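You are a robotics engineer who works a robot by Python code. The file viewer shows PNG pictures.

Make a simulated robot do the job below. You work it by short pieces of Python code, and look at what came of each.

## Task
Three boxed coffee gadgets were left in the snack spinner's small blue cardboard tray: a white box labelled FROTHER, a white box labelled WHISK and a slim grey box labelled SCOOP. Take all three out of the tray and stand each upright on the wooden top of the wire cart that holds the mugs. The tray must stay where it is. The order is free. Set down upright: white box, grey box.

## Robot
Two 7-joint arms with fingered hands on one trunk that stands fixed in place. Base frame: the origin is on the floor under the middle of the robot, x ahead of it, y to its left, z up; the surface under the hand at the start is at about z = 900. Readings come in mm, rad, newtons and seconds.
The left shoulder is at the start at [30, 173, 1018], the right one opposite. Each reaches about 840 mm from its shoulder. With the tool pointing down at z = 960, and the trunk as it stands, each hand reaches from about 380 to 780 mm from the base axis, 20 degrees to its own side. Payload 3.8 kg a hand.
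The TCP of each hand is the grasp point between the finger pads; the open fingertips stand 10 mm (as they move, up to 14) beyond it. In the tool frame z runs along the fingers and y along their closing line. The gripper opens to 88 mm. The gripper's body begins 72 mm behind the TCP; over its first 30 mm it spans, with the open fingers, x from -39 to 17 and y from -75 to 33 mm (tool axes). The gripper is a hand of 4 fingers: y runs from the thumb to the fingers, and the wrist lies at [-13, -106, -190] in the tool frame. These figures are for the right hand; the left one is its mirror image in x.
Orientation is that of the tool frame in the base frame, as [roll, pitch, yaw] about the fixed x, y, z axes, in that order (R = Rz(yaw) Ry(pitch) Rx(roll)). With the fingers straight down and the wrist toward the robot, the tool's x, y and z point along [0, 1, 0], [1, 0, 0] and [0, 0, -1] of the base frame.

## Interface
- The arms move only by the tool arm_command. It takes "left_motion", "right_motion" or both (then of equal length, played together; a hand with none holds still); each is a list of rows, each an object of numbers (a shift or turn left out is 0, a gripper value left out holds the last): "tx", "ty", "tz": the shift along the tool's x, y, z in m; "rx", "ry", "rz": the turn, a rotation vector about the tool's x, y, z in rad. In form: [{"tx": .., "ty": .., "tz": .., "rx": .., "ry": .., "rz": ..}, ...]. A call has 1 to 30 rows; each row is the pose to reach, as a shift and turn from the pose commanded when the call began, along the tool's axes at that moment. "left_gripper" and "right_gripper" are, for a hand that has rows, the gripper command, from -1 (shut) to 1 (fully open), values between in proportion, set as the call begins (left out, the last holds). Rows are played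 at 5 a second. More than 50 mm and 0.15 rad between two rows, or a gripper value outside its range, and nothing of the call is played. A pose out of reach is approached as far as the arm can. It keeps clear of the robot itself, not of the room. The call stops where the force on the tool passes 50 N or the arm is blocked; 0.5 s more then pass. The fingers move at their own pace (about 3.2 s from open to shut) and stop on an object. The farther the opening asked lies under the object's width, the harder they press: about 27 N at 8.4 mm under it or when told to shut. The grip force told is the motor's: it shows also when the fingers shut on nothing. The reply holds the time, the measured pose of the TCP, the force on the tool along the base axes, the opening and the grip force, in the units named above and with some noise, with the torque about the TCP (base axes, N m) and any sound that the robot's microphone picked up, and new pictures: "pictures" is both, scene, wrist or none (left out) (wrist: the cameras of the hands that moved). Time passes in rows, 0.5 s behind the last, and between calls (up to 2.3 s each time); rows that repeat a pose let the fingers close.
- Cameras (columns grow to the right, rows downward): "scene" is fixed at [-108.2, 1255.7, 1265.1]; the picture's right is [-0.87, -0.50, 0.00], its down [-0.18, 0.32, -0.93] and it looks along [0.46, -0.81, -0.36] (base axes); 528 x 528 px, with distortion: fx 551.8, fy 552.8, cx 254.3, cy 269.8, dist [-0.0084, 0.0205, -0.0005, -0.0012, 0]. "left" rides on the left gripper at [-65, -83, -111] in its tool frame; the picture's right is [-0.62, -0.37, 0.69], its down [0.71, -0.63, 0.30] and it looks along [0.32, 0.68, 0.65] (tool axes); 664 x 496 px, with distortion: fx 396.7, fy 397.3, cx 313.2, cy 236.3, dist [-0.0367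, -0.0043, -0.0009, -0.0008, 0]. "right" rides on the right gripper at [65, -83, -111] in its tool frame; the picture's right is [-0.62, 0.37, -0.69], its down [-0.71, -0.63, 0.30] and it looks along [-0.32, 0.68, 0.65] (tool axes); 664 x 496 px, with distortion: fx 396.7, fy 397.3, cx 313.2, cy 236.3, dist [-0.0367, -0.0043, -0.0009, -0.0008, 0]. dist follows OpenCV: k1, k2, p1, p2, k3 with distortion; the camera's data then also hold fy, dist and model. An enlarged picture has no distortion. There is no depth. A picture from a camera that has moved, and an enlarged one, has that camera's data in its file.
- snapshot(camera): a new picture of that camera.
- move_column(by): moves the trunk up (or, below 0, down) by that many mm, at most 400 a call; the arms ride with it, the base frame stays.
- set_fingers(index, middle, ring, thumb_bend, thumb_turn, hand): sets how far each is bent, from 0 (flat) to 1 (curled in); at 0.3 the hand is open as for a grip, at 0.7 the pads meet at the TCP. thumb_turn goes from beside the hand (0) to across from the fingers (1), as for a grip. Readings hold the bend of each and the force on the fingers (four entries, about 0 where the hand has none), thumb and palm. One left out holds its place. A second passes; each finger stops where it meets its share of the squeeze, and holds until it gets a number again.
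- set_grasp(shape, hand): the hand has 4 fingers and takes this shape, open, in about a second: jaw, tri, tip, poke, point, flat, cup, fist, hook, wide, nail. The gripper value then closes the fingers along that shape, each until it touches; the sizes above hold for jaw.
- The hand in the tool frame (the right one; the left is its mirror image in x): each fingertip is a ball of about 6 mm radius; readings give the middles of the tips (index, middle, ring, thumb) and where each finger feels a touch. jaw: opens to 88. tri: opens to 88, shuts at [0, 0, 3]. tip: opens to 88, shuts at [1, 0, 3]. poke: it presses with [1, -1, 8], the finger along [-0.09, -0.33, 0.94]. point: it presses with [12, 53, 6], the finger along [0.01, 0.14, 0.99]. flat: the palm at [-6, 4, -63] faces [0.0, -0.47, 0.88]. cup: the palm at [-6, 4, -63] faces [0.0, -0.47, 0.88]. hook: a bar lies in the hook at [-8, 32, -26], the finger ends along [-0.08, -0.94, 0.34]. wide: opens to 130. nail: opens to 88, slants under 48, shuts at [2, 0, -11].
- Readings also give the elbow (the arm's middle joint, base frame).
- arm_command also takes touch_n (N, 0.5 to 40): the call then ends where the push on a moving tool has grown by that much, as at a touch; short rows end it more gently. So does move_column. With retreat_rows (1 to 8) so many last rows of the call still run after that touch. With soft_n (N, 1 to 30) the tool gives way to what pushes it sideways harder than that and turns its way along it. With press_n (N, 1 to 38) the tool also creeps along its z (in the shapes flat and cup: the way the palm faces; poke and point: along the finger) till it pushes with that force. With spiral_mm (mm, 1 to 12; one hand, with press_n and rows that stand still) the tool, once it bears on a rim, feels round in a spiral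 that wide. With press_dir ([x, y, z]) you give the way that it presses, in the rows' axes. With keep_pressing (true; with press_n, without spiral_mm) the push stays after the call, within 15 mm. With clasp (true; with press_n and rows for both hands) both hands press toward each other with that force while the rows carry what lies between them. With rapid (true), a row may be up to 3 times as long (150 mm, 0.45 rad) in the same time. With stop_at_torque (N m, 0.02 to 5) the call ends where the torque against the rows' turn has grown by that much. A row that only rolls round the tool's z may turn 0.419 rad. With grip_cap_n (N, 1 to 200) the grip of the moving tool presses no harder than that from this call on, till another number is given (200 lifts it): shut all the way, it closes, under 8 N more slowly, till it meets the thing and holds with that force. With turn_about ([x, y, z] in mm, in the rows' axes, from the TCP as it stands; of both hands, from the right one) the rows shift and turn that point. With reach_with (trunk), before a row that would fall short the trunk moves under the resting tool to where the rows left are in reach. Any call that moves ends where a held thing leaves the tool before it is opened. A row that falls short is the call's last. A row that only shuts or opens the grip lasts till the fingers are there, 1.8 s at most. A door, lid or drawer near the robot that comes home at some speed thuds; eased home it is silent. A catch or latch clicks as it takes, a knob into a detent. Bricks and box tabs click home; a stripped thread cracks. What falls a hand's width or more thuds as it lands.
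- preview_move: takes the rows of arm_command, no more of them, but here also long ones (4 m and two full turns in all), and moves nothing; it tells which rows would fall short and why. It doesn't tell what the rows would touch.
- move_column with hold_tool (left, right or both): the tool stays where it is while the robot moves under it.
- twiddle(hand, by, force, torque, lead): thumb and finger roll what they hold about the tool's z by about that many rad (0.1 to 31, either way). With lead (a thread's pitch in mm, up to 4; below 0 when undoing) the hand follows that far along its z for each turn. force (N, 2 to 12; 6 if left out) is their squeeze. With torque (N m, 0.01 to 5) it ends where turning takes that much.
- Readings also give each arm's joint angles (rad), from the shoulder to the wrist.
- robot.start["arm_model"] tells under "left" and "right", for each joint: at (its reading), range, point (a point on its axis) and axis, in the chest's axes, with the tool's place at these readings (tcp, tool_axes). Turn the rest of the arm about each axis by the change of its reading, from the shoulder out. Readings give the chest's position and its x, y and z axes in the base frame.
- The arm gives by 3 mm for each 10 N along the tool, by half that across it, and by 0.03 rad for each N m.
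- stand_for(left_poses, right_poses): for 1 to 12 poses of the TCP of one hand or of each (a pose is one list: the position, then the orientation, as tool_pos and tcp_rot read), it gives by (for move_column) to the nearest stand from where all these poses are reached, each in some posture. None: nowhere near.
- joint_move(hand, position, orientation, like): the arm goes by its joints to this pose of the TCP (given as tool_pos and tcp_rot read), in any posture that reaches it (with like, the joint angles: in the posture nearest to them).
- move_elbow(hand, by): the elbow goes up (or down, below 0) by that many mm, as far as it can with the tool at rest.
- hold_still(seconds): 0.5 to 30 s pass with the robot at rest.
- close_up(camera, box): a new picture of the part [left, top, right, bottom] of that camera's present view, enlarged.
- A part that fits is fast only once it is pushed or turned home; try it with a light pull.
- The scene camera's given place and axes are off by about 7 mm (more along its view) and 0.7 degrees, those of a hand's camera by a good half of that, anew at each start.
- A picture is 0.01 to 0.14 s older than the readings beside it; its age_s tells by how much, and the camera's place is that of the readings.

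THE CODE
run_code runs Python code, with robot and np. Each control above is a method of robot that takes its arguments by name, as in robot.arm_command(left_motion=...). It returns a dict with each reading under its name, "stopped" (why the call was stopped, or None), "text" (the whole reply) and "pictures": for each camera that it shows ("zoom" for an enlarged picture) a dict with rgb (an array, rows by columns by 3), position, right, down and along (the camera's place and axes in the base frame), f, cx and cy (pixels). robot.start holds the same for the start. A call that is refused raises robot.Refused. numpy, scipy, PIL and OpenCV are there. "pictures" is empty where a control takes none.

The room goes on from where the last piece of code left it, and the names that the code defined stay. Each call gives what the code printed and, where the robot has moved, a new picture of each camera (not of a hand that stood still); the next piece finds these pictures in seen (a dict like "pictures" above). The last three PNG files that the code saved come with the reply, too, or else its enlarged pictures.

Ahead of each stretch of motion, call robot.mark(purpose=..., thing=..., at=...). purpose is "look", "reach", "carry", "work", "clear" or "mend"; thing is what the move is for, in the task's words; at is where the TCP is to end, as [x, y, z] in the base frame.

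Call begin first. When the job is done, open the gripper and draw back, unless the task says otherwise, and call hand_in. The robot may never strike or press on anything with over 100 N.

Request:
begin()

```text
The code runs in /workdir/runs/start0.
time_s: 0.0
left_tool_pos: [409.4, 452.8, 1220.6]
left_tcp_rot: [3.141, 0.001, 1.57]
left_ft_force: [-0.1, 0.4, 0.2]
left_ft_torque: [0.0, -0.01, 0.02]
left_finger_gap: 87.7
left_gripper_force: 0.0
left_shape: jaw
left_bend: [0.3, 0.3, 0.3, 0.3, 0.97]
left_finger forces: [0.0, 0.1, 0.0, 0.0, 0.0, 0.0]
left_fingertips: [[-5.0, 49.0, 2.0], [9.2, 49.8, 3.3], [22.5, 49.8, -0.7], [0.4, -49.9, 1.1]]
left_joint angles: [0.391, 0.035, -0.082, 1.134, 0.035, 1.25, -0.588]
left_elbow: [73.1, 304.1, 1311.2]
right_tool_pos: [565.0, 51.3, 1127.6]
right_tcp_rot: [3.141, 0.0, 1.57]
right_ft_force: [-0.7, 0.0, 0.5]
right_ft_torque: [0.01, 0.03, 0.01]
right_finger_gap: 87.6
right_gripper_force: 0.0
right_shape: jaw
right_bend: [0.3, 0.3, 0.3, 0.3, 0.97]
right_finger forces: [0.1, 0.0, 0.1, 0.1, 0.0, 0.0]
right_fingertips: [[5.5, 48.7, 1.4], [-8.7, 49.2, 2.0], [-22.8, 50.4, -0.4], [-0.1, -49.7, 1.5]]
right_joint angles: [-0.569, 0.665, 0.084, 1.098, -0.763, 1.101, 0.77]
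right_elbow: [218.3, -135.6, 1278.5]
trunk travel left (down, up): [-25.0, 565.0]
chest position: [0.7, 0.1, 1016.2]
chest axes: [[1.0, 0.0, -0.0002], [0.0, 1.0, -0.0001], [0.0002, 0.0001, 1.0]]
at 0 s; pictures: scene, right, left
```

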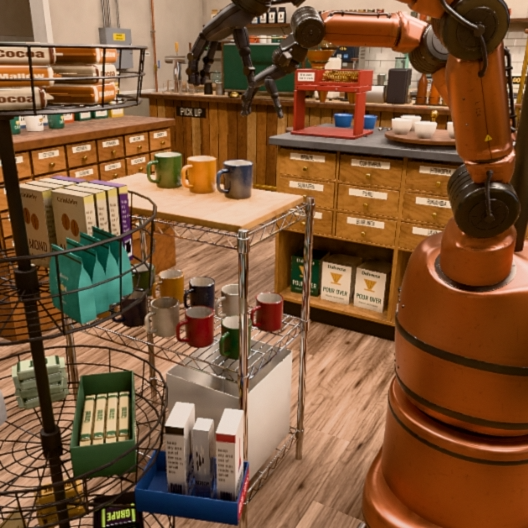

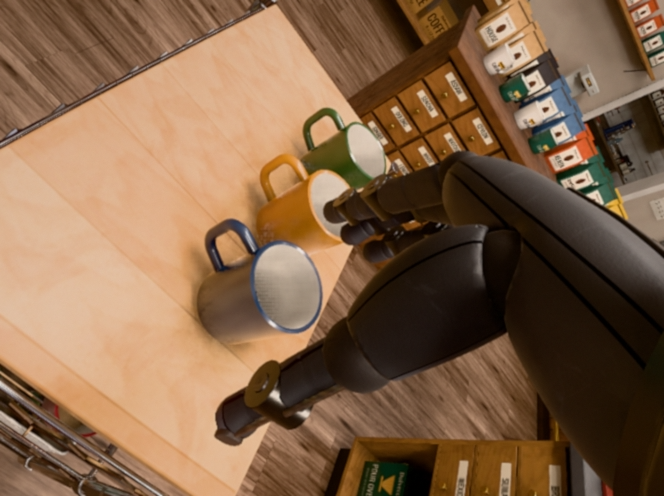

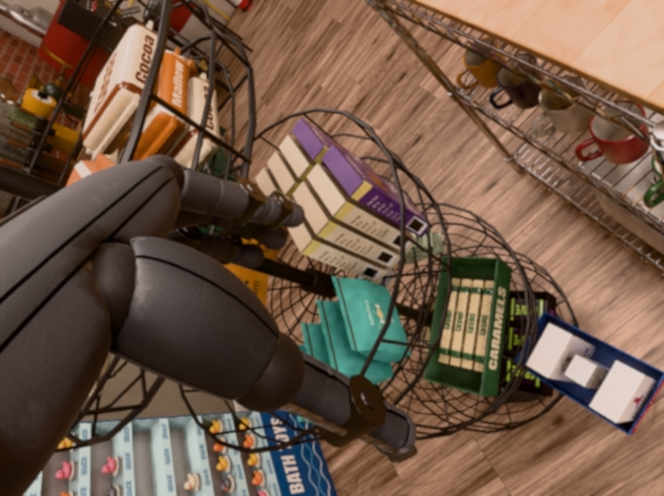

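```python
import numpy as np, cv2, json
from PIL import Image
S=robot.start
print(S.keys())
for k,v in S['pictures'].items():
    print(k,{a:(b if a!='rgb' else b.shape) for a,b in v.items()})
print(json.dumps(S['arm_model'],default=str))
z1=robot.close_up(camera='scene',box=[125,388,265,528])
z2=robot.close_up(camera='left',box=[510,300,664,454])
z3=robot.close_up(camera='scene',box=[90,100,330,340])
for z in (z1,z2,z3):
    print({a:(b if a!='rgb' else b.shape) for a,b in z['pictures']['zoom'].items()})
```

```text
dict_keys(['stopped', 'text', 'time_s', 'left_tool_pos', 'left_tcp_rot', 'left_ft_force', 'left_ft_torque', 'left_finger_gap', 'left_gripper_force', 'left_shape', 'left_bend', 'left_finger forces', 'left_fingertips', 'left_joint angles', 'left_elbow', 'right_tool_pos', 'right_tcp_rot', 'right_ft_force', 'right_ft_torque', 'right_finger_gap', 'right_gripper_force', 'right_shape', 'right_bend', 'right_finger forces', 'right_fingertips', 'right_joint angles', 'right_elbow', 'trunk travel left (down, up)', 'chest position', 'chest axes', 'pictures', 'arm_model'])
scene {'position': array([-108.2, 1255.7, 1265.1]), 'right': array([-0.8679, -0.4967,  0.    ]), 'down': array([-0.1811,  0.3166, -0.9311]), 'along': array([ 0.4625, -0.8082, -0.3647]), 'f': 551.8, 'cx': 254.3, 'cy': 269.8, 'fy': 552.8, 'dist': array([-0.0084,  0.0205, -0.0005, -0.0012,  0.    ]), 'model': 'radial', 'age_s': 0.054, 'rgb': (528, 528, 3)}
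right {'position': array([ 483.7,  116.7, 1239.7]), 'right': array([ 0.3673, -0.6194,  0.6939]), 'down': array([-0.6303, -0.7143, -0.3038]), 'along': array([ 0.684 , -0.3259, -0.6527]), 'f': 396.7, 'cx': 313.2, 'cy': 236.3, 'fy': 397.3, 'dist': array([-0.0367, -0.0043, -0.0009, -0.0008,  0.    ]), 'model': 'radial', 'age_s': 0.042, 'rgb': (496, 664, 3)}
left {'position': array([ 326.4,  387. , 1332.2]), 'right': array([-0.3707, -0.6198, -0.6917]), 'down': array([-0.6294,  0.7153, -0.3037]), 'along': array([ 0.683 ,  0.3228, -0.6552]), 'f': 396.7, 'cx': 313.2, 'cy': 236.3, 'fy': 397.3, 'dist': array([-0.0367, -0.0043, -0.0009, -0.0008,  0.    ]), 'model': 'radial', 'age_s': 0.034, 'rgb': (496, 664, 3)}
{"left": {"at": [0.39148, 0.03473, -0.08186, 1.13516, 0.03438, 1.25, -0.5887], "range": [[-2.25147, 2.25147], [-1.46608, 2.05949], [-2.56563, 2.56563], [0.03491, 2.56563], [-2.86234, 2.86234], [-2.00713, 2.00713], [-3.00197, 3.00197]], "point": [[29.8, 119.1, -148.3], [29.8, 173.3, 0.3], [32.8, 207.6, 90.7], [71.6, 302.5, 294.8], [137.4, 357.9, 349.0], [303.3, 464.6, 394.2], [345.4, 464.6, 338.3]], "axis": [[-0.0002, 0.3428, 0.9394], [-0.3815, 0.8684, -0.3169], [-0.0318, -0.355, -0.9343], [-0.4557, 0.8371, -0.3025], [-0.8199, -0.5271, -0.2234], [-0.4436, 0.8316, -0.3342], [-0.602, -0.0002, 0.7985]], "slides": [false, false, false, false, false, false, false], "tcp": [409.3, 452.0, 204.4], "tool_axes": [[-0.0001, 1.0, 0.0001], [1.0, 0.0001, 0.0002], [0.0002, 0.0001, -1.0]]}, "right": {"at": [-0.56968, 0.66549, 0.08378, 1.09799, -0.76253, 1.10095, 0.76952], "range": [[-2.25147, 2.25147], [-1.46608, 2.05949], [-2.56563, 2.56563], [0.03491, 2.56563], [-2.86234, 2.86234], [-2.00713, 2.00713], [-3.00197, 3.00197]], "point": [[29.8, -119.3, -148.3], [29.8, -173.6, 0.2], [80.0, -169.4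, 82.8], [219.2, -135.8, 260.8], [300.3, -86.2, 296.8], [459.0, 39.2, 301.8], [501.2, 39.2, 245.9]], "axis": [[0.0002, 0.343, -0.9393], [-0.5395, 0.7909, 0.2887], [0.5198, 0.0431, 0.8532], [-0.5931, 0.7371, 0.3241], [0.7842, 0.62, 0.0248], [-0.555, 0.7186, -0.419], [0.6026, 0.0001, -0.7981]], "slides": [false, false, false, false, false, false, false], "tcp": [565.1, 51.9, 112.1], "tool_axes": [[0.0005, 1.0, 0.0004], [1.0, -0.0005, 0.0009], [0.0009, 0.0004, -1.0]]}}
{'position': array([-108.2, 1255.7, 1265.1]), 'right': array([-0.8679, -0.4967,  0.    ]), 'down': array([-0.1811,  0.3166, -0.9311]), 'along': array([ 0.4625, -0.8082, -0.3647]), 'f': 2079.7, 'cx': 487.1, 'cy': -445.0, 'age_s': 0.054, 'rgb': (528, 528, 3)}
{'position': array([ 326.4,  387. , 1332.2]), 'right': array([-0.3707, -0.6198, -0.6917]), 'down': array([-0.6294,  0.7153, -0.3037]), 'along': array([ 0.683 ,  0.3228, -0.6552]), 'f': 1192.8, 'cx': -462.6, 'cy': -194.0, 'age_s': 0.034, 'rgb': (498, 664, 3)}
{'position': array([-108.2, 1255.7, 1265.1]), 'right': array([-0.8679, -0.4967,  0.    ]), 'down': array([-0.1811,  0.3166, -0.9311]), 'along': array([ 0.4625, -0.8082, -0.3647]), 'f': 1213.5, 'cx': 361.1, 'cy': 373.3, 'age_s': 0.054, 'rgb': (528, 528, 3)}
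at 0 s; pictures: 002_zoom.png, 003_zoom.png, 004_zoom.png
```

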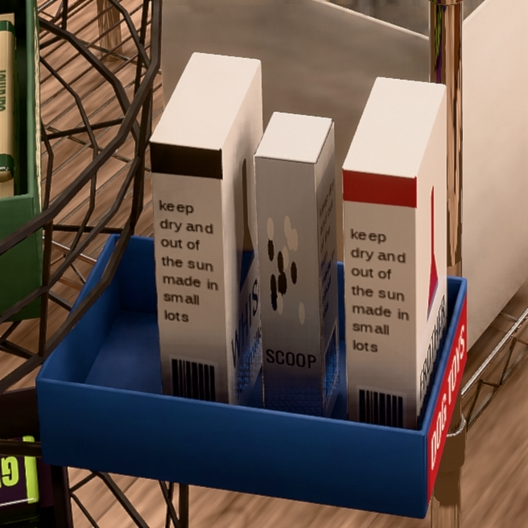

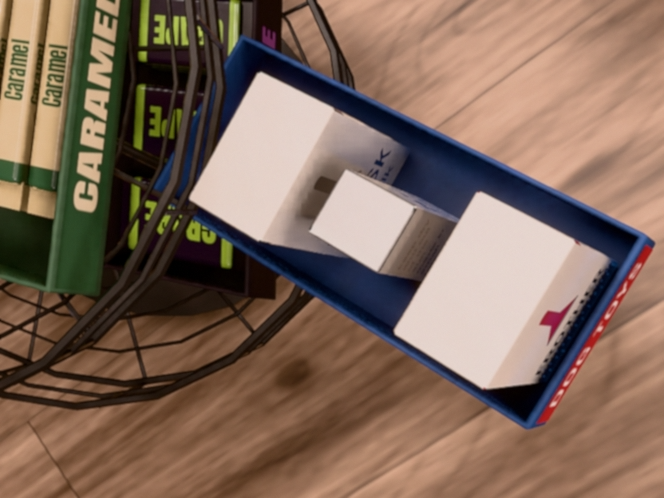

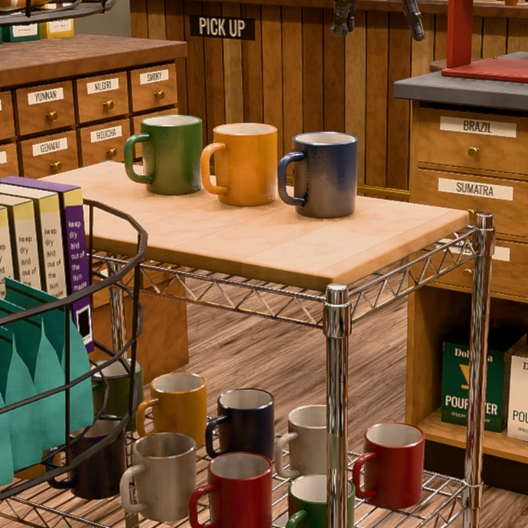

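```python
def ray(c,u,v):
    fy=c.get('fy',c['f'])
    if 'dist' in c and c['dist'] is not None:
        K=np.array([[c['f'],0,c['cx']],[0,fy,c['cy']],[0,0,1.]])
        x,y=cv2.undistortPoints(np.array([[[u,v]]],float),K,np.array(c['dist'],float))[0,0]
    else:
        x=(u-c['cx'])/c['f'];y=(v-c['cy'])/fy
    d=x*np.array(c['right'])+y*np.array(c['down'])+np.array(c['along'])
    return np.array(c['position'],float),d/np.linalg.norm(d)
def tri(*obs):
    A=np.zeros((3,3));b=np.zeros(3);rs=[ray(*o) for o in obs]
    for p,d in rs:
        M=np.eye(3)-np.outer(d,d);A+=M;b+=M@p
    X=np.linalg.solve(A,b)
    return X,[float(np.linalg.norm(np.cross(X-p,d))) for p,d in rs]
def onz(c,u,v,z):
    p,d=ray(c,u,v);return p+d*(z-p[2])/d[2]
def proj(c,X):
    X=np.atleast_2d(X)-np.array(c['position'])
    P=np.stack([X@c['right'],X@c['down'],X@c['along']],1)
    fy=c.get('fy',c['f'])
    K=np.array([[c['f'],0,c['cx']],[0,fy,c['cy']],[0,0,1.]])
    dist=np.array(c['dist'],float) if 'dist' in c else np.zeros(5)
    return cv2.projectPoints(P.astype(float),np.zeros(3),np.zeros(3),K,dist)[0][:,0]
np.set_printoptions(precision=1,suppress=True)
a=z1['pictures']['zoom'];b=z2['pictures']['zoom']
pts={'whisk':[((192,53),(259,71)),((261,60),(333,110)),((221,150),(260,240)),((150,142),(190,198))],
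'scoop':[((274,112),(345,169)),((334,119),(414,207)),((316,163),(379,272)),((255,155),(310,232))],
'frother':[((377,77),(478,191)),((446,85),(576,241)),((416,179),(483,390)),((343,170),(393,333))],
'tray':[((112,234),(243,36)),((467,279),(655,241)),((427,436),(533,428)),((37,380),(155,187))]}
P0={}
for k,l in pts.items():
    Q=[]
    for p,q in l:
        X,e=tri((a,*p),(b,*q));Q.append(X);print(k,X,np.round(e,1))
    Q=np.array(Q);P0[k]=Q
    print(' centre',Q.mean(0),'sides',[round(float(np.linalg.norm(Q[i]-Q[(i+1)%4])),1) for i in range(4)])
sc=S['pictures']['scene'];rc=S['pictures']['right'];lc=S['pictures']['left']
c=z3['pictures']['zoom']
for uv in [(340,280),(470,212),(90,162)]:
    print(uv,onz(c,*uv,900))
for uv in [(277,4),(0,150),(235,496),(0,358),(170,496)]:
    print(uv,onz(rc,*uv,900))
for uv in [(425,0),(664,110)]:
    print(uv,onz(lc,*uv,900))
print('blue mug',tri((c,325,138),(rc,287,287)))
print('yellow mug',tri((c,245,129),(rc,335,205)))
print('green mug',tri((c,171,121),(rc,367,153)))
for k in S['pictures']:
    Image.fromarray(S['pictures'][k]['rgb']).resize((S['pictures'][k]['rgb'].shape[1]*2,S['pictures'][k]['rgb'].shape[0]*2),Image.LANCZOS).save(f's_{k}.png')
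```

```text
whisk [543.2 459.7 558.4] [0.6 0.6]
whisk [504.7 446.4 559.2] [0. 0.]
whisk [476.4 522.7 557.9] [0.1 0.1]
whisk [513.4 536.6 558.2] [0.3 0.3]
 centre [509.4 491.3 558.4] sides [40.8, 81.4, 39.5, 82.5]
scoop [482.5 465.5 543.6] [0.2 0.2]
scoop [450.1 454.  543.5] [0.3 0.3]
scoop [436.7 490.4 542.9] [0.5 0.5]
scoop [468.8 502.3 543.8] [0.5 0.5]
 centre [459.5 478.  543.4] sides [34.4, 38.8, 34.3, 39.3]
frother [438.4 425.8 558.2] [0.3 0.3]
frother [400.8 412.1 557.7] [0.5 0.5]
frother [372.7 491.  557.7] [0. 0.]
frother [410.2 504.  557.8] [0. 0.]
 centre [405.5 458.2 557.8] sides [40.1, 83.8, 39.6, 83.2]
tray [609.8 465.1 406.1] [1.1 1.1]
tray [398.2 390.1 405.9] [2.5 2.5]
tray [357.4 506.5 403.4] [0.8 0.8]
tray [570.  580.2 403.2] [1. 1.]
 centre [483.8 485.5 404.6] sides [224.6, 123.4, 225.0, 121.8]
(340, 280) [504.  229.4 900. ]
(470, 212) [ 511.1 -100.3  900. ]
(90, 162) [1131.7 -100.3  900. ]
(277, 4) [1131.1  214.1  900. ]
(0, 150) [639.6 215.9 900. ]
(235, 496) [ 548.5 -114.9  900. ]
(0, 358) [531.8 104.2 900. ]
(170, 496) [522.2 -59.1 900. ]
(425, 0) [943.7 201.6 900. ]
(664, 110) [525.4 211.3 900. ]
blue mug (array([671.3,  -9.4, 994.1]), [4.5957422651297115, 4.5957422651296875])
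yellow mug (array([788.1,  -8.5, 996. ]), [4.371993164721551, 4.371993164721634])
green mug (array([906.4, -11.4, 995. ]), [3.0278600850683954, 3.0278600850680966])
at 0 s; pictures: s_scene.png, s_right.png, s_left.png
```

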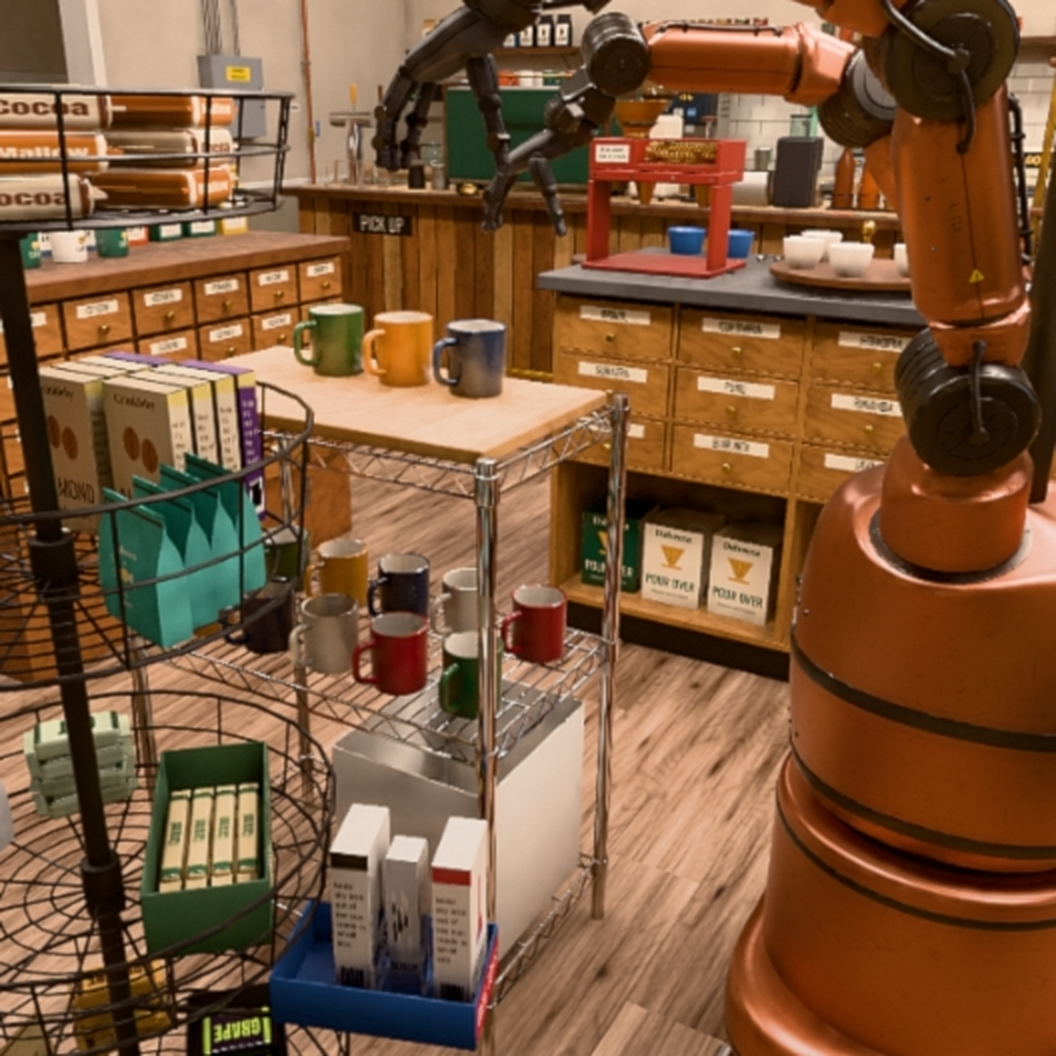

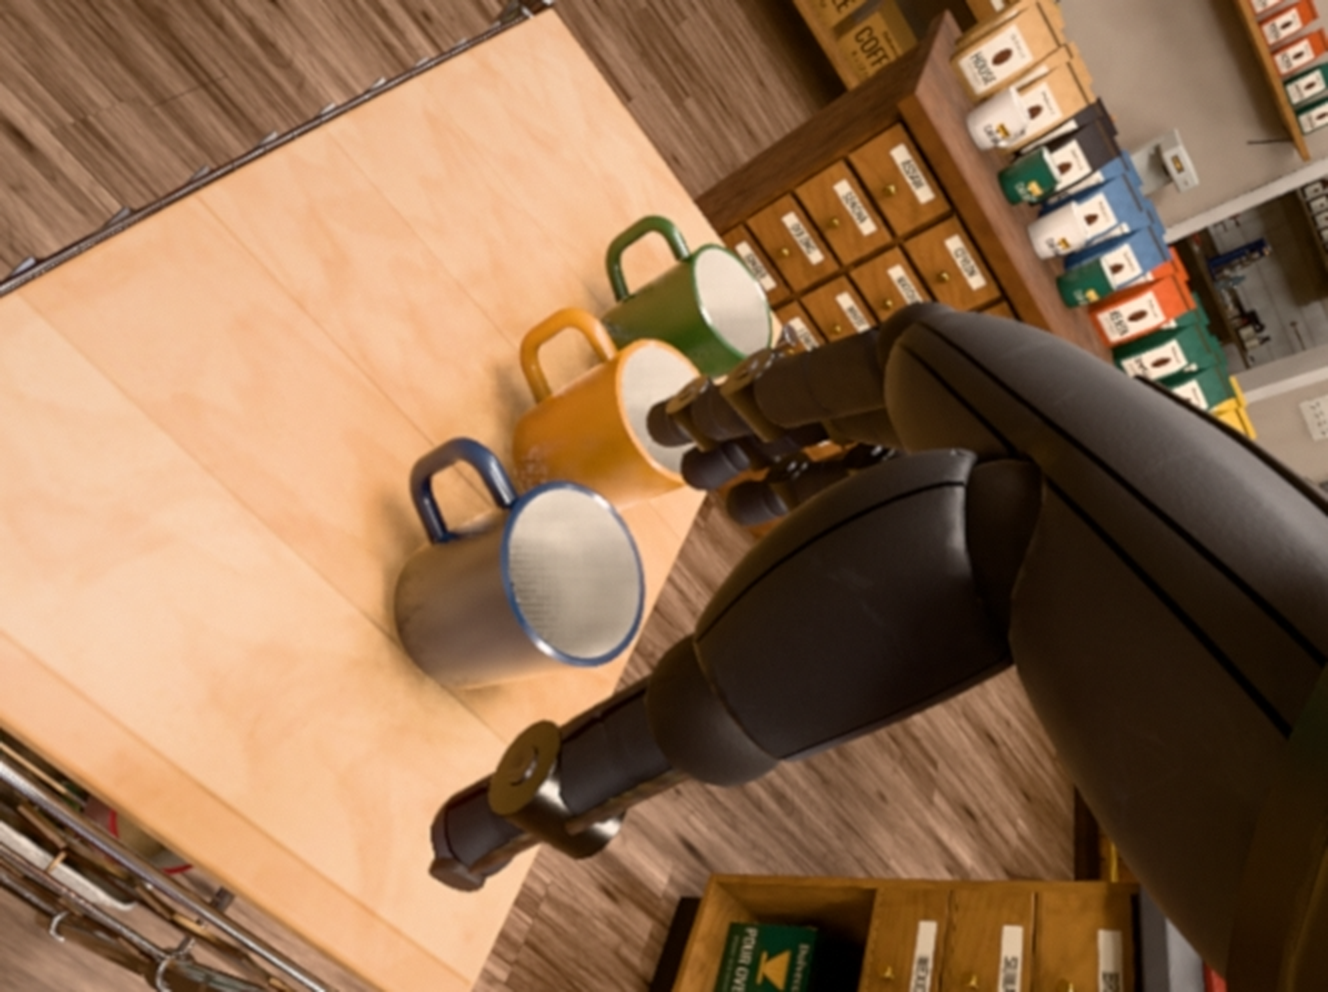

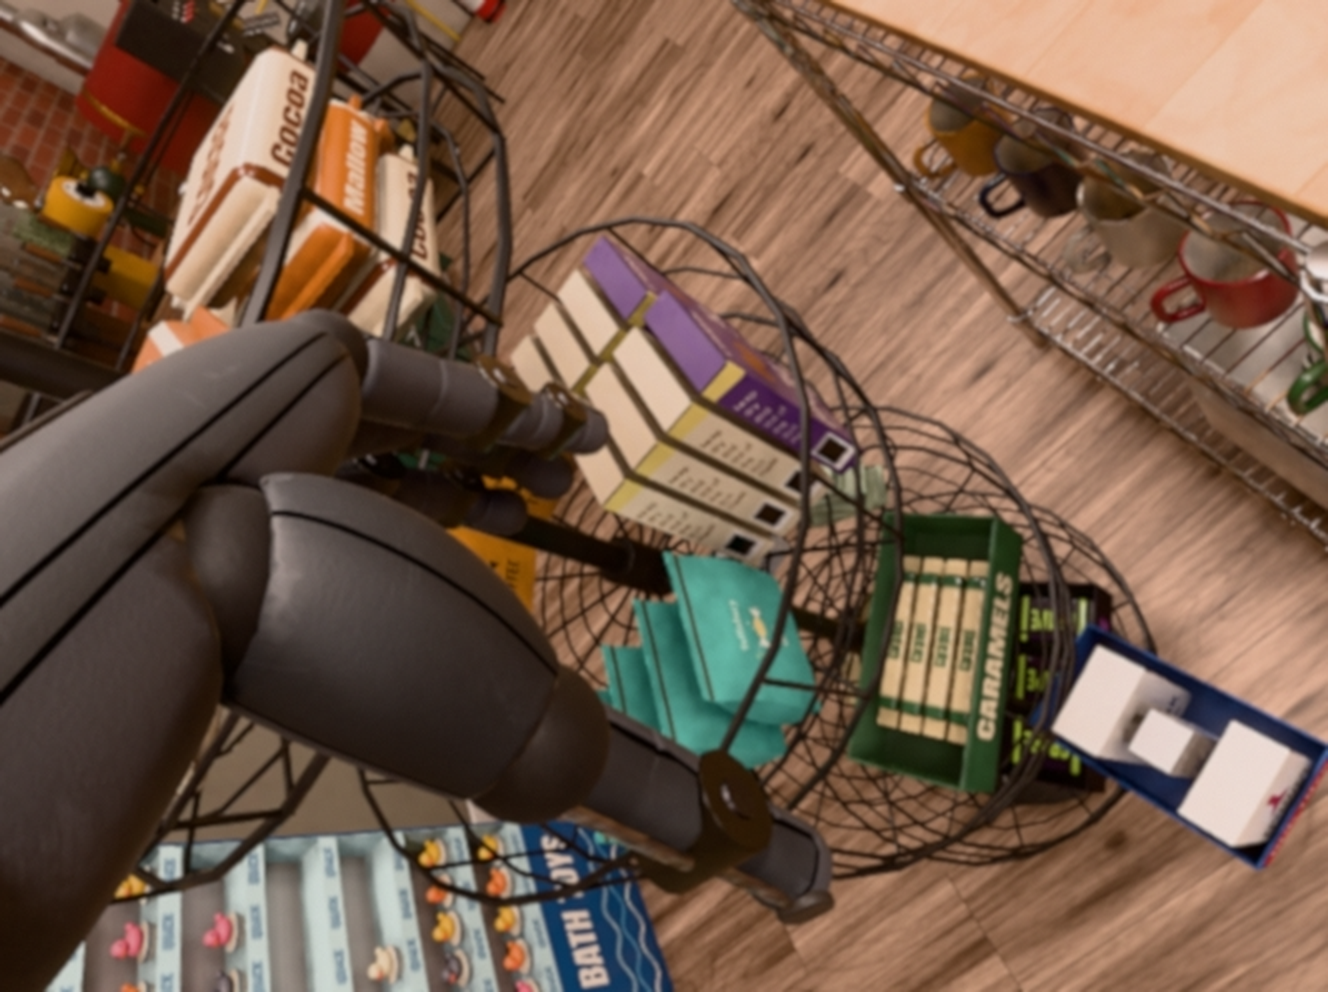

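```python
print('collar3',tri((sc,25,280),(lc,320,283)))
z4=robot.close_up(camera='scene',box=[0,30,200,230])
z5=robot.close_up(camera='scene',box=[0,170,200,370])
z6=robot.close_up(camera='scene',box=[0,328,200,528])
# tray bottom corner and box heights
def zline(c,u,v,xy):
    p,d=ray(c,u,v);t=np.dot(np.array(xy)-p[:2],d[:2])/np.dot(d[:2],d[:2]);return p+t*d
print(zline(a,426,517,P0['tray'][2][:2]),zline(a,45,463,P0['tray'][3][:2]))
print('whisk bottom?',zline(b,409,153,P0['whisk'][1][:2]),'frother bottom',zline(b,618,266,P0['frother'][1][:2]))
```

```text
collar3 (array([723.5, 648. , 874. ]), [3.496368678271339, 3.4963686782714785])
[359.1 507.6 345.6] [570.7 581.  343.2]
whisk bottom? [504.2 447.6 362.3] frother bottom [400.4 413.3 341.4]
at 0 s; pictures: 005_zoom.png, 006_zoom.png, 007_zoom.png
```

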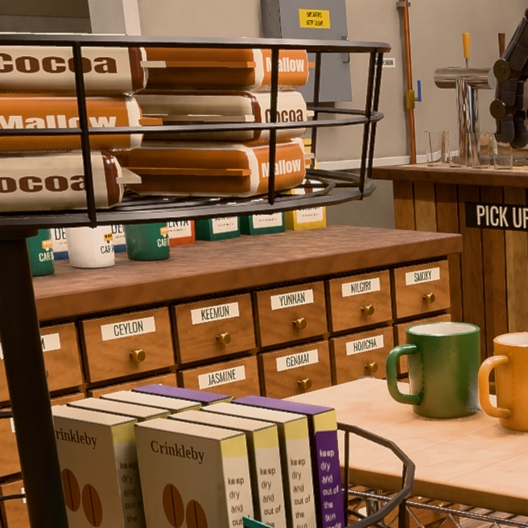

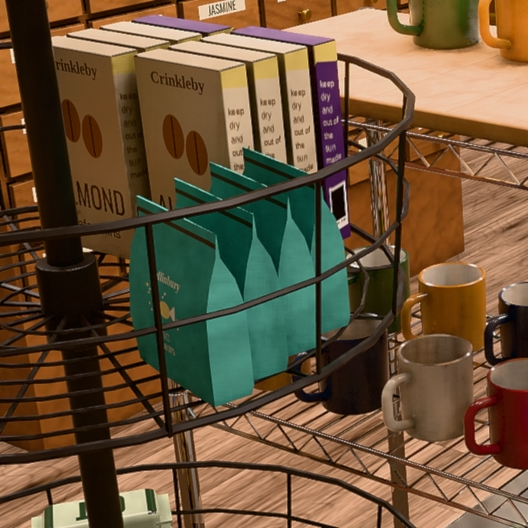

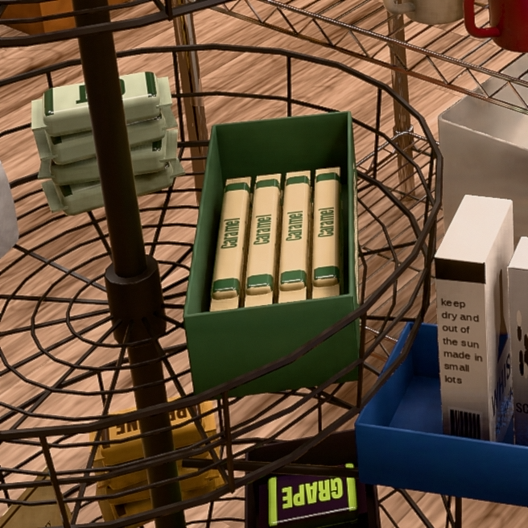

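```python
from scipy.optimize import least_squares
from scipy.spatial.transform import Rotation as Rot, Slerp
c4,c5,c6=[z['pictures']['zoom'] for z in (z4,z5,z6)]
def fitring(obs,x0):
    def res(p):
        t=np.linspace(0,2*np.pi,1500);X=np.stack([p[0]+p[3]*np.cos(t),p[1]+p[3]*np.sin(t),np.full_like(t,p[2])],1)
        return [np.min(np.linalg.norm(proj(c,X)-[u,v],axis=1))/c['f']*1000 for c,u,v in obs]
    r=least_squares(res,x0,diff_step=1e-3);return r.x,np.round(r.fun,1)
o3=[(c5,0,240),(c5,150,219),(c5,320,176),(c5,405,125),(c5,409,95),(c5,345,58),(lc,256,138),(lc,320,110),(lc,372,133),(lc,402,200),(lc,401,280),(lc,380,340),(lc,255,449)]
print('rim3',fitring(o3,[724,640,960,220]))
o2=[(c6,0,437),(c6,222,390),(c6,400,268),(c6,440,165),(c6,385,90),(c6,290,53),(c6,180,47),(c6,48,68),(lc,440,204),(lc,490,232),(lc,525,290),(lc,528,345),(lc,490,410),(lc,430,436)]
print('rim2',fitring(o2,[724,640,620,220]))
o4=[(c4,0,37),(c4,277,43),(c4,388,48),(lc,165,20),(lc,148,95),(lc,130,150)]
print('rim4',fitring(o4,[724,640,1270,220]))
def Rtool(yaw,tilt=0,roll=0):
    # yaw: heading of tool y (deg); tilt: fingers lean forward (deg)
    R0=np.array([[0,1,0],[1,0,0],[0,0,-1.]]).T
    return Rot.from_euler('z',yaw,degrees=True).as_matrix()@Rot.from_euler('y',-tilt,degrees=True).as_matrix()@Rot.from_euler('x',roll,degrees=True).as_matrix()@R0
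def rpy(R): return Rot.from_matrix(R).as_euler('xyz')
def pose(p,R): return [float(x) for x in list(p)+list(rpy(R))]
for nm,p,R in [('fro',[405,458,535],Rtool(19.5)),('sco',[460,478,520],Rtool(19.5)),('whi',[509,491,535],Rtool(19.5)),('p1',[580,130,1090],Rtool(0)),('p2',[660,130,1090],Rtool(0)),('p3',[740,130,1090],Rtool(0)),('p4',[800,130,1090],Rtool(0))]:
    print(nm,robot.stand_for(left_poses=[pose(p,R)])['text'])
```

```text
rim3 (array([721.9, 647. , 999.2, 240.2]), array([0.8, 1. , 1.2, 2. , 0.9, 0.5, 3.1, 1.4, 3.6, 1.6, 3.9, 0.9, 1.6]))
rim2 (array([721. , 648.3, 603.9, 239.7]), array([1.4, 0.7, 1.7, 0.4, 1.6, 0.9, 1.9, 2.9, 4.4, 8.2, 1.6, 7.2, 2.2,
       4.9]))
rim4 (array([ 705.8,  650.7, 1274.3,  234.6]), array([2. , 0.6, 1.6, 1.3, 0.6, 3. ]))
fro by: 0.0
sco by: 0.0
whi by: 0.0
p1 by: 100.0
p2 by: 200.0
p3 by: None
p4 by: None
at 0 s; pictures: scene
```

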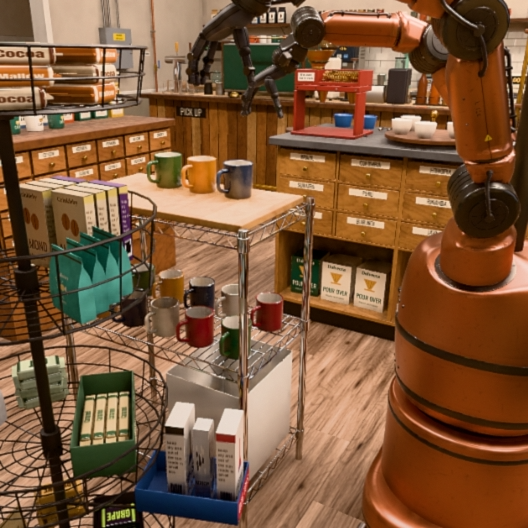

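```python
AM=S['arm_model']
def fk(side,q,chest=np.array([0.7,0.1,1016.2])):
    m=AM[side];R=np.eye(3);t=np.zeros(3);pts=[];axs=[]
    for i in range(7):
        p=np.array(m['point'][i]);ax=np.array(m['axis'][i]);ax=ax/np.linalg.norm(ax)
        pts.append(R@p+t+chest);axs.append(R@ax)
        Ri=Rot.from_rotvec(ax*(q[i]-m['at'][i])).as_matrix()
        t=t+R@(p-Ri@p);R=R@Ri
    return R@np.array(m['tcp'])+t+chest,R@np.array(m['tool_axes']).T,np.array(pts),np.array(axs)
def ik(side,q,p,R,n=60):
    q=np.array(q,float);rg=np.array(AM[side]['range'])
    for _ in range(n):
        x,Rx,pts,axs=fk(side,q)
        e=np.r_[(p-x)/1000,0.3*Rot.from_matrix(R@Rx.T).as_rotvec()]
        if np.linalg.norm(e)<1e-4:break
        J=np.vstack([np.cross(axs,(x-pts)/1000).T,0.3*axs.T])
        q=np.clip(q+J.T@np.linalg.solve(J@J.T+1e-4*np.eye(6),e),rg[:,0],rg[:,1])
    return q,np.linalg.norm(e)*1000
def Rg(h,tilt):
    h=np.radians(h);t=np.radians(tilt)
    f=np.array([np.cos(h),np.sin(h),0]);y=np.array([-np.sin(h),np.cos(h),0])
    z=f*np.sin(t)+np.array([0,0,-np.cos(t)])
    return np.stack([np.cross(y,z),y,z],1)
def rows(p0,R0,poses):
    out=[]
    for p,R in poses:
        d=R0.T@(np.array(p)-p0)/1000;r=Rot.from_matrix(R0.T@R).as_rotvec()
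        out.append(dict(zip(['tx','ty','tz','rx','ry','rz'],[float(v) for v in np.r_[d,r]])))
    return out
def getpose(r,side='left'):
    return np.array(r[side+'_tool_pos'],float),Rot.from_euler('xyz',r[side+'_tcp_rot']).as_matrix()
pL,RL=getpose(S);pR,RR=getpose(S,'right')
def lin(p0,R0,p1,R1,n):
    sl=Slerp([0,1],Rot.from_matrix([R0,R1]))
    return [(np.array(p0)+(np.array(p1)-p0)*s,sl(s).as_matrix()) for s in np.linspace(0,1,n+1)[1:]]
for tilt in (30,45,60):
    way=[([330,432,640],Rg(19.5,tilt)),([405,458,540],Rg(19.5,tilt)),([509,491,540],Rg(19.5,tilt)),([410,450,700],Rg(19.5,tilt)),([410,420,900],Rg(15,tilt)),([450,350,1140],Rg(10,tilt)),([730,135,1130],Rg(0,tilt)),([730,135,1090],Rg(0,tilt)),([570,135,1090],Rg(0,tilt))]
    q=S['left_joint angles'];p,R=pL,RL
    print('tilt',tilt)
    for p1,R1 in way:
        for pp,RRR in lin(p,R,p1,R1,15): q,e=ik('left',q,pp,RRR)
        p,R=np.array(p1,float),R1
        pts=fk('left',q)[2]
        print(p1,[round(float(v),2) for v in q],round(e,1),'elbow',pts[3],'wrist',pts[5])
    print(robot.preview_move(left_motion=rows(pL,RL,way))['text'])
z7=robot.close_up(camera='scene',box=[170,0,290,120])
for uv in [(277,312),(395,340)]: print(onz(sc,*uv,0))
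```

```text
tilt 30
[330, 432, 640] [2.25, -1.47, 2.1, 2.44, 0.01, -0.7, 2.47] 292.3 elbow [ 257.3  -38.4 1110.7] wrist [284.4 168.8 895.8]
[405, 458, 540] [2.25, -1.47, 2.16, 2.19, 0.08, -0.6, 2.46] 427.1 elbow [ 256.5  -39.9 1109.2] wrist [345.7 127.6 877.1]
[509, 491, 540] [2.25, -1.47, 2.04, 2.57, 0.0, -0.53, 2.46] 688.8 elbow [ 257.9  -37.  1112.1] wrist [252.7 187.1 913.2]
[410, 450, 700] [2.25, -1.47, 1.89, 2.24, -0.37, -0.42, 2.69] 248.8 elbow [ 259.2  -33.7 1116.2] wrist [356.  184.8 935.3]
[410, 420, 900] [2.25, -0.96, 1.62, 2.27, -1.26, -0.02, 3.0] 40.1 elbow [ 224.9   63.7 1251.7] wrist [ 340.2  268.7 1065.9]
[450, 350, 1140] [1.59, -0.26, 1.51, 1.81, -0.92, 1.06, 2.19] 0.0 elbow [  67.8  205.4 1337.1] wrist [ 364.2  227.2 1298.1]
[730, 135, 1130] [2.25, -1.27, 1.71, 0.03, 0.43, 2.01, 1.86] 351.9 elbow [ 252.5   -0.4 1176.7] wrist [ 412.  -191.1 1344.1]
[730, 135, 1090] [2.25, -1.35, 1.68, 0.03, 0.54, 2.01, 2.08] 369.8 elbow [ 256.3  -12.9 1155.9] wrist [ 419.9 -216.3 1303.3]
[570, 135, 1090] [2.25, -1.47, 2.08, 0.03, 0.16, 2.01, 2.22] 322.3 elbow [ 257.5  -38.  1111. ] wrist [ 426.5 -252.  1235.4]
left hand would fall short: row 7, 8, 9 (row 7: the arm would meet the other arm; short by 226.0 mm and 0.105 rad; the last pose is in reach with the trunk moved by 150.0 mm; with reach_with the robot looks for a place from which the rows are in reach)
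left fingertips at the last pose, as now bent (base frame): [[576.0, 184.0, 1091.0], [564.0, 185.0, 1084.0], [550.0, 185.0, 1079.0], [571.0, 85.0, 1090.0]]
tilt 45
[330, 432, 640] [0.44, 1.19, -0.3, 2.22, 0.53, -1.35, 1.27] 0.0 elbow [ 308.2  337.6 1049.9] wrist [230.5 284.3 765.3]
[405, 458, 540] [0.49, 1.45, -0.27, 1.68, 0.62, -1.12, 1.11] 0.0 elbow [311.7 326.4 964.6] wrist [305.5 310.3 665.3]
[509, 491, 540] [0.47, 1.51, -0.25, 1.25, 0.83, -0.86, 0.79] 0.0 elbow [314.5 314.3 948.1] wrist [409.5 343.3 665.3]
[410, 450, 700] [0.34, 0.97, -0.27, 2.13, 0.68, -1.11, 1.03] 0.0 elbow [ 296.6  324.5 1123.9] wrist [310.5 302.3 825.3]
[410, 420, 900] [0.08, 0.3, -0.3, 2.41, 0.95, -0.93, 0.54] 0.0 elbow [ 157.6  294.5 1289.1] wrist [ 299.2  280.6 1025.3]
[450, 350, 1140] [-0.22, -0.08, -0.08, 2.02, 1.74, -1.15, -0.46] 0.0 elbow [  40.   285.2 1320.8] wrist [ 327.4  220.8 1265.3]
[730, 135, 1130] [-0.36, 1.11, 0.07, 0.38, 1.87, -1.36, -0.96] 0.1 elbow [ 314.2  109.5 1160.1] wrist [ 586.8   29.1 1255.2]
[730, 135, 1090] [-0.34, 1.02, 0.05, 0.68, 1.84, -1.27, -0.76] 0.0 elbow [ 306.4  129.1 1181. ] wrist [ 586.9   29.  1215.3]
[570, 135, 1090] [-0.46, 0.47, 0.02, 1.68, 1.76, -1.27, -0.27] 0.0 elbow [ 189.5  192.1 1298.5] wrist [ 426.9   29.  1215.3]
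left hand would fall short: row 7, 8, 9 (row 7: the arm would meet the other arm; short by 223.0 mm and 0.105 rad; another posture of the arm reaches the last pose; with reach_with the robot looks for a place from which the rows are in reach)
left fingertips at the last pose, as now bent (base frame): [[575.0, 184.0, 1093.0], [566.0, 185.0, 1082.0], [554.0, 185.0, 1074.0], [571.0, 85.0, 1090.0]]
tilt 60
[330, 432, 640] [-1.64, -1.47, -2.57, 2.16, -0.24, -1.78, 0.4] 16.2 elbow [ 71.1 477.  909.9] wrist [208.8 281.5 729.1]
[405, 458, 540] [-1.88, -1.47, -2.57, 1.67, -0.13, -1.56, 0.56] 143.6 elbow [148.  458.7 916.6] wrist [313.4 355.6 688.9]
[509, 491, 540] [-2.12, -1.47, -2.57, 1.29, 0.07, -1.31, 0.55] 158.3 elbow [215.  425.3 928.8] wrist [415.9 388.2 709.5]
[410, 450, 700] [-1.89, -1.26, -2.51, 2.12, 0.11, -1.7, 0.49] 0.0 elbow [150.  473.  982.6] wrist [284.5 293.1 784. ]
[410, 420, 900] [-1.78, -0.74, -2.04, 2.5, 0.57, -1.62, 0.38] 0.0 elbow [ 108.2  455.5 1156.3] wrist [272.6 273.5 984. ]
[450, 350, 1140] [-1.46, -0.36, -1.11, 2.21, 1.29, -1.44, -0.12] 0.0 elbow [  50.4  375.2 1269.6] wrist [ 300.3  216.  1224. ]
[730, 135, 1130] [-2.25, -0.95, -1.61, 1.96, 0.83, -2.01, -0.31] 526.0 elbow [ 223.6  408.4 1129.1] wrist [ 411.6  176.2 1153.8]
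[730, 135, 1090] [-2.25, -1.27, -1.58, 1.62, 0.5, -2.01, -0.49] 410.2 elbow [ 252.   409.8 1030.9] wrist [ 498.1  250.5 1093.1]
[570, 135, 1090] [-2.25, -0.95, -1.7, 2.02, 0.97, -2.01, -0.07] 235.3 elbow [ 224.2  408.9 1126.9] wrist [ 406.9  171.3 1121.2]
left hand would fall short: row 7, 8, 9 (row 7: the arm would meet the other arm; short by 177.0 mm and 0.087 rad; another posture of the arm reaches the last pose; with reach_with the robot looks for a place from which the rows are in reach)
left fingertips at the last pose, as now bent (base frame): [[575.0, 184.0, 1094.0], [568.0, 185.0, 1081.0], [559.0, 185.0, 1071.0], [571.0, 85.0, 1090.0]]
[ 1090.6 -1079.6     0. ]
[  462.1 -1087.4     0. ]
at 0 s; pictures: scene, 019_zoom.png
```

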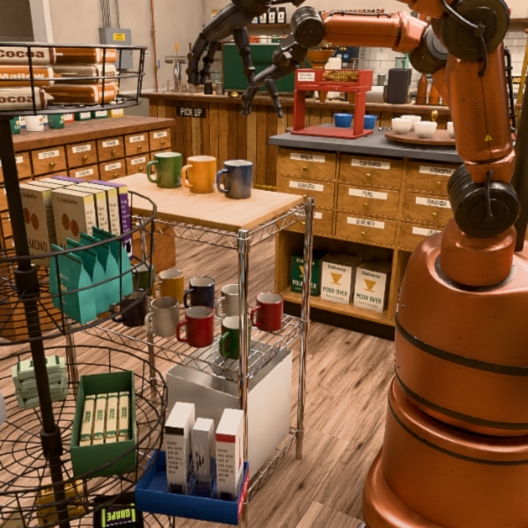

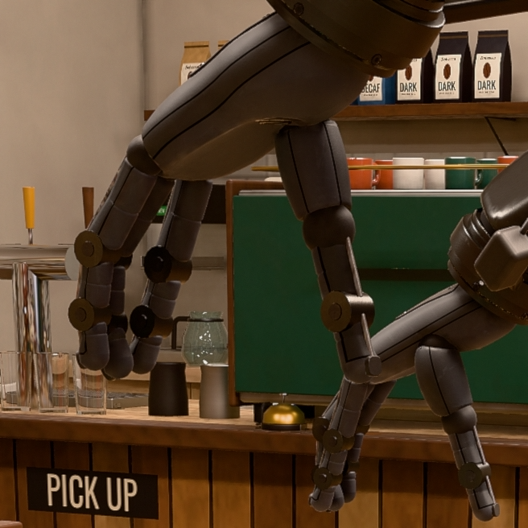

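```python
def toolplane(c,u,v,p,R,x=0):
    o,d=ray(c,u,v);o=R.T@(o-p);d=R.T@d
    return o+d*(x-o[0])/d[0]
for nm,uv,x in [('ttip',(803,872),0.4),('tIPdisc',(735,800),-10),('tIP',(712,825),0),('tMCP',(545,748),0),('tbase',(250,590),0),('itip',(585,428),-5),('iDIP',(550,420),-5),('iPIP',(490,405),-5),('iMCP',(340,375),-5)]:
    print(nm,toolplane(lc,uv[0]/2,uv[1]/2,pL,RL,x))
c7=z7['pictures']['zoom']
for nm,uv,uv2 in [('ttip',(803,872),(360,368)),('tIP',(712,825),(347,310)),('tMCP',(545,748),(329,226)),('tbase',(250,590),(310,135)),('itip',(585,428),(143,358))]:
    X,e=tri((lc,uv[0]/2,uv[1]/2),(c7,*uv2));print(nm,RL.T@(X-pL),e)
print('tips in scene zoom',proj(c7,pL+np.array(S['left_fingertips'])@RL.T))
print('right tips in scene zoom',proj(c7,pR+np.array(S['right_fingertips'])@RR.T))
print('tips in left',2*proj(lc,pL+np.array(S['left_fingertips'])@RL.T))
print('post top',tri((c,337,289),(lc,664,128)),onz(c,337,289,895))
z8=robot.close_up(camera='left',box=[230,170,450,470])
```

```text
ttip [  0.4 -49.3   5.3]
tIPdisc [-10.  -44.3 -20. ]
tIP [  0.  -41.7 -12.5]
tMCP [  0.  -31.  -40.2]
tbase [  0.  -13.4 -78.1]
itip [-5.  59.3  4.6]
iDIP [-5.  54.9 -8.5]
iPIP [ -5.   49.  -27.4]
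iMCP [ -5.   35.6 -63. ]
ttip [ -2.9 -51.4   0.4] [0.8066947444535445, 0.8066947444534636]
tIP [ -5.  -45.1 -19.3] [0.577420704519614, 0.5774207045198729]
tMCP [ -7.2 -36.7 -47.6] [0.3110064191161828, 0.3110064191160755]
tbase [-11.4 -25.6 -80.7] [3.023266457385366, 3.023266457385163]
itip [-9.4 49.3 -1.5] [1.7168622137307115, 1.7168622137305611]
tips in scene zoom [[134.7 364.3]
 [111.6 369.5]
 [ 90.5 359.9]
 [349.9 369.3]]
right tips in scene zoom [[314.5 501.7]
 [326.8 500.5]
 [337.6 493.8]
 [475.6 510.3]]
tips in left [[591.8 450.5]
 [558.7 493.1]
 [513.9 527.3]
 [790.  876.9]]
post top (array([516.2, 219.8, 886.3]), [2.370204411227209, 2.3702044112270695]) [499.1 243.7 895. ]
at 0 s; pictures: 021_zoom.png
```

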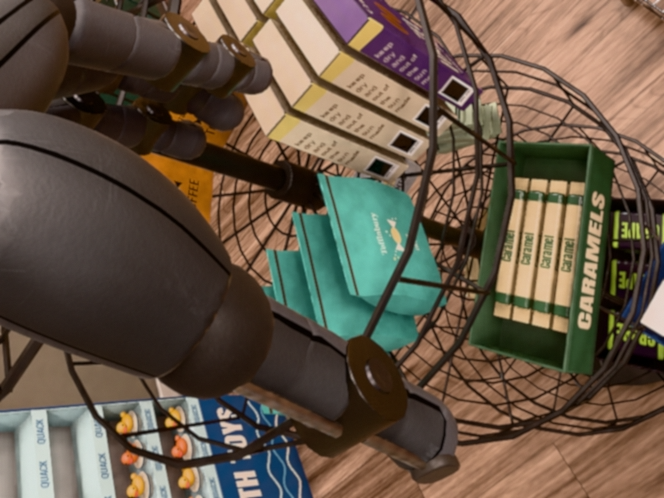

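```python
def Rgb(h,tilt,beta):
    R=Rg(h,tilt);n=R[:,1];a=R[:,2];b=np.radians(beta)
    y=n*np.cos(b)-a*np.sin(b);z=a*np.cos(b)+n*np.sin(b)
    return np.stack([np.cross(y,z),y,z],1)
def path(way,blend=60,vmax=44,wmax=0.135,acc=12,n=None,vend=0):
    # way: list of (p,R[,blend]); corners rounded; returns poses, one per row
    P=[np.array(w[0],float) for w in way];R0=way[0][1]
    V=[Rot.from_matrix(R0.T@w[1]).as_rotvec() for w in way]
    k=vmax/wmax
    X=[np.r_[p,v*k] for p,v in zip(P,V)]
    pts=[X[0]]
    for i in range(1,len(X)-1):
        bl=way[i][2] if len(way[i])>2 else blend
        d0=X[i]-X[i-1];d1=X[i+1]-X[i]
        A=X[i]-d0*min(0.5 if i>1 else 0.9,bl/np.linalg.norm(d0[:3]));B=X[i]+d1*min(0.5 if i<len(X)-2 else 0.9,bl/np.linalg.norm(d1[:3]))
        for t in np.linspace(0,1,30): pts.append((1-t)**2*A+2*t*(1-t)*X[i]+t*t*B)
    pts.append(X[-1]);pts=np.array(pts)
    d=np.diff(pts,axis=0);s=np.r_[0,np.cumsum(np.maximum(np.linalg.norm(d[:,:3],axis=1),np.linalg.norm(d[:,3:],axis=1))+1e-9)]
    def prof(m):
        i=np.arange(m);return np.minimum(vmax,np.minimum(acc*(i+0.7),vend+acc*(m-1-i+0.5)))
    m=n or next(m for m in range(1,200) if prof(m).sum()>=s[-1])
    ss=np.cumsum(prof(m));ss=ss/ss[-1]*s[-1]
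    Y=np.stack([np.interp(ss,s,pts[:,j]) for j in range(6)],1)
    return [(y[:3],R0@Rot.from_rotvec(y[3:]/k).as_matrix()) for y in Y]
cur=[pL.copy(),RL.copy()]
def show(r):
    print('stopped',r['stopped'])
    for l in r['text'].split('\n'):
        if not l.startswith('right') and not l.startswith('chest axes'): print(l)
def play(poses,grip=None,right=None,**kw):
    args=dict(left_motion=rows(cur[0],cur[1],poses),**kw)
    if grip is not None: args['left_gripper']=grip
    if right is not None: args['right_motion']=right
    r=robot.arm_command(**args)
    if r['stopped']: cur[0],cur[1]=getpose(r)
    else: cur[0],cur[1]=np.array(poses[-1][0],float),poses[-1][1]
    return r
H=19.5
RF=Rgb(H,40,5);aF=Rg(H,40)[:,2];U=np.array([np.cos(np.radians(H)),np.sin(np.radians(H)),0]);N=np.array([-U[1],U[0],0]);Z=np.array([0,0,1.])
gF=P0['frother'].mean(0)+6*U-13*Z
pre=gF-70*aF
ps=path([(pL,RL),(pre,RF)])
pr=path([(pR,RR),([480,-250,1128],RR)],n=len(ps))
print(len(ps),pre)
pv=robot.preview_move(left_motion=rows(pL,RL,ps),right_motion=rows(pR,RR,pr));print(pv['text'])
if 'short' not in pv['text']:
    robot.mark(purpose='reach',thing='white box labelled FROTHER',at=[float(v) for v in gF])
    r=robot.set_grasp(shape='wide',hand='left');print(r['left_tool_pos'],r['left_fingertips'])
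    r1=play(ps,right=rows(pR,RR,pr),pictures='both');show(r1)
```

```text
19 [368.8 445.2 598.5]
every row is in reach
left fingertips at the last pose, as now bent (base frame): [[354.0, 492.0, 605.0], [344.0, 490.0, 595.0], [333.0, 485.0, 588.0], [388.0, 399.0, 595.0]]
right fingertips at the last pose, as now bent (base frame): [[529.0, -244.0, 1128.0], [530.0, -258.0, 1127.0], [530.0, -272.0, 1130.0], [430.0, -249.0, 1129.0]]
[409.4, 452.9, 1220.6] [[-6.0, 71.0, -10.5], [8.3, 69.0, -9.4], [23.2, 69.6, -12.6], [0.8, -70.0, -12.2]]
stopped None
time_s: 5.5
left_tool_pos: [368.9, 445.3, 599.1]
left_tcp_rot: [3.047, 0.698, -2.808]
left_ft_force: [-0.3, -0.2, -0.8]
left_ft_torque: [0.01, 0.01, -0.03]
left_finger_gap: 129.1
left_gripper_force: 0.1
left_shape: wide
left_bend: [0.13, 0.15, 0.12, 0.0, 1.0]
left_finger forces: [0.1, 0.0, 0.0, 0.1, 0.0, 0.0]
left_fingertips: [[-5.3, 71.0, -11.3], [9.2, 70.6, -11.4], [22.6, 71.5, -13.9], [0.5, -70.6, -12.3]]
left_joint angles: [1.105, 1.351, 0.45, 1.96, 0.407, -1.602, 0.44]
left_elbow: [190.8, 448.0, 958.8]
left joints allow a turn about the tool's z of: [5.934, -4.189]
trunk travel left (down, up): [-25.0, 565.0]
chest position: [0.7, 0.1, 1015.8]
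at 5 s; pictures: scene, right, left
```

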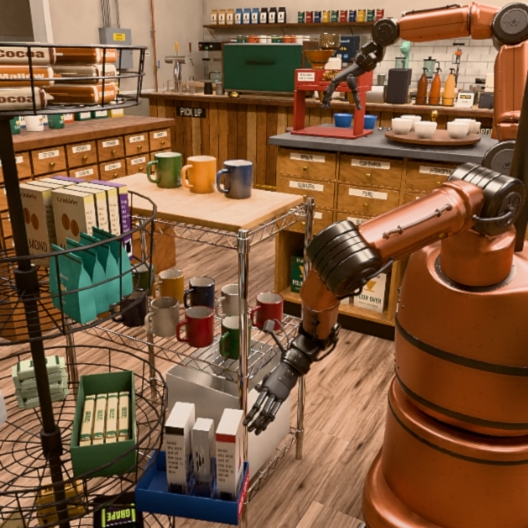

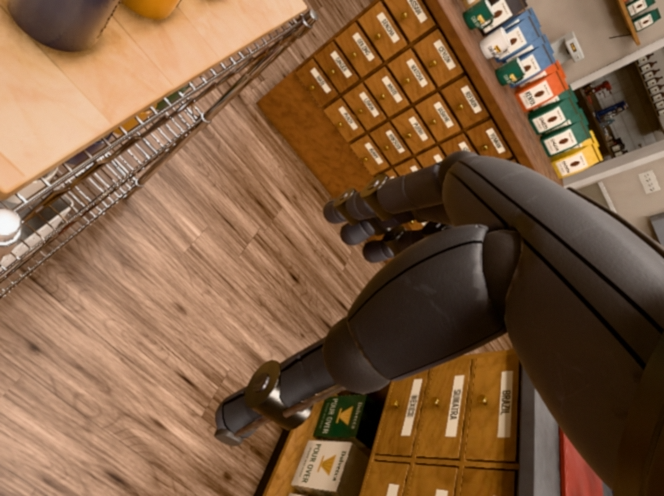

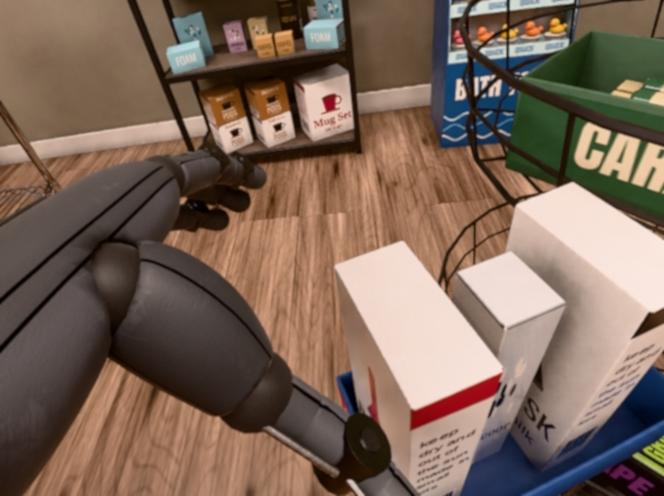

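```python
L1=seen['left'];print({k:v for k,v in L1.items() if k!='rgb'})
def crop(c,box,s,name,marks=()):
    im=cv2.resize(np.ascontiguousarray(c['rgb'][box[1]:box[3],box[0]:box[2]]),None,fx=s,fy=s,interpolation=cv2.INTER_CUBIC)
    for X in marks:
        for u,v in proj(c,X):
            cv2.circle(im,(int(round((u-box[0]+.5)*s-.5)),int(round((v-box[1]+.5)*s-.5))),3,(0,255,0),1)
    Image.fromarray(im).save(name)
p1,R1=getpose(r1);tips1=p1+np.array(r1['left_fingertips'])@R1.T
crop(L1,(320,160,664,440),3,'a.png',[P0[k] for k in P0])
crop(L1,(160,120,300,250),5,'b.png',[tips1])
z9=robot.close_up(camera='scene',box=[200,350,300,450])['pictures']['zoom']
crop(z9,(0,0,528,528),2,'c.png',[tips1,P0['frother']])
```

```text
{'position': array([384.5, 350.9, 720.3]), 'right': array([ 1. ,  0. , -0.2]), 'down': array([-0.1, -0.7, -0.7]), 'along': array([-0.1,  0.7, -0.7]), 'f': 396.7, 'cx': 313.2, 'cy': 236.3, 'fy': 397.3, 'dist': array([-0., -0., -0., -0.,  0.]), 'model': 'radial', 'age_s': 0.047}
at 5 s; pictures: a.png, b.png, c.png
```

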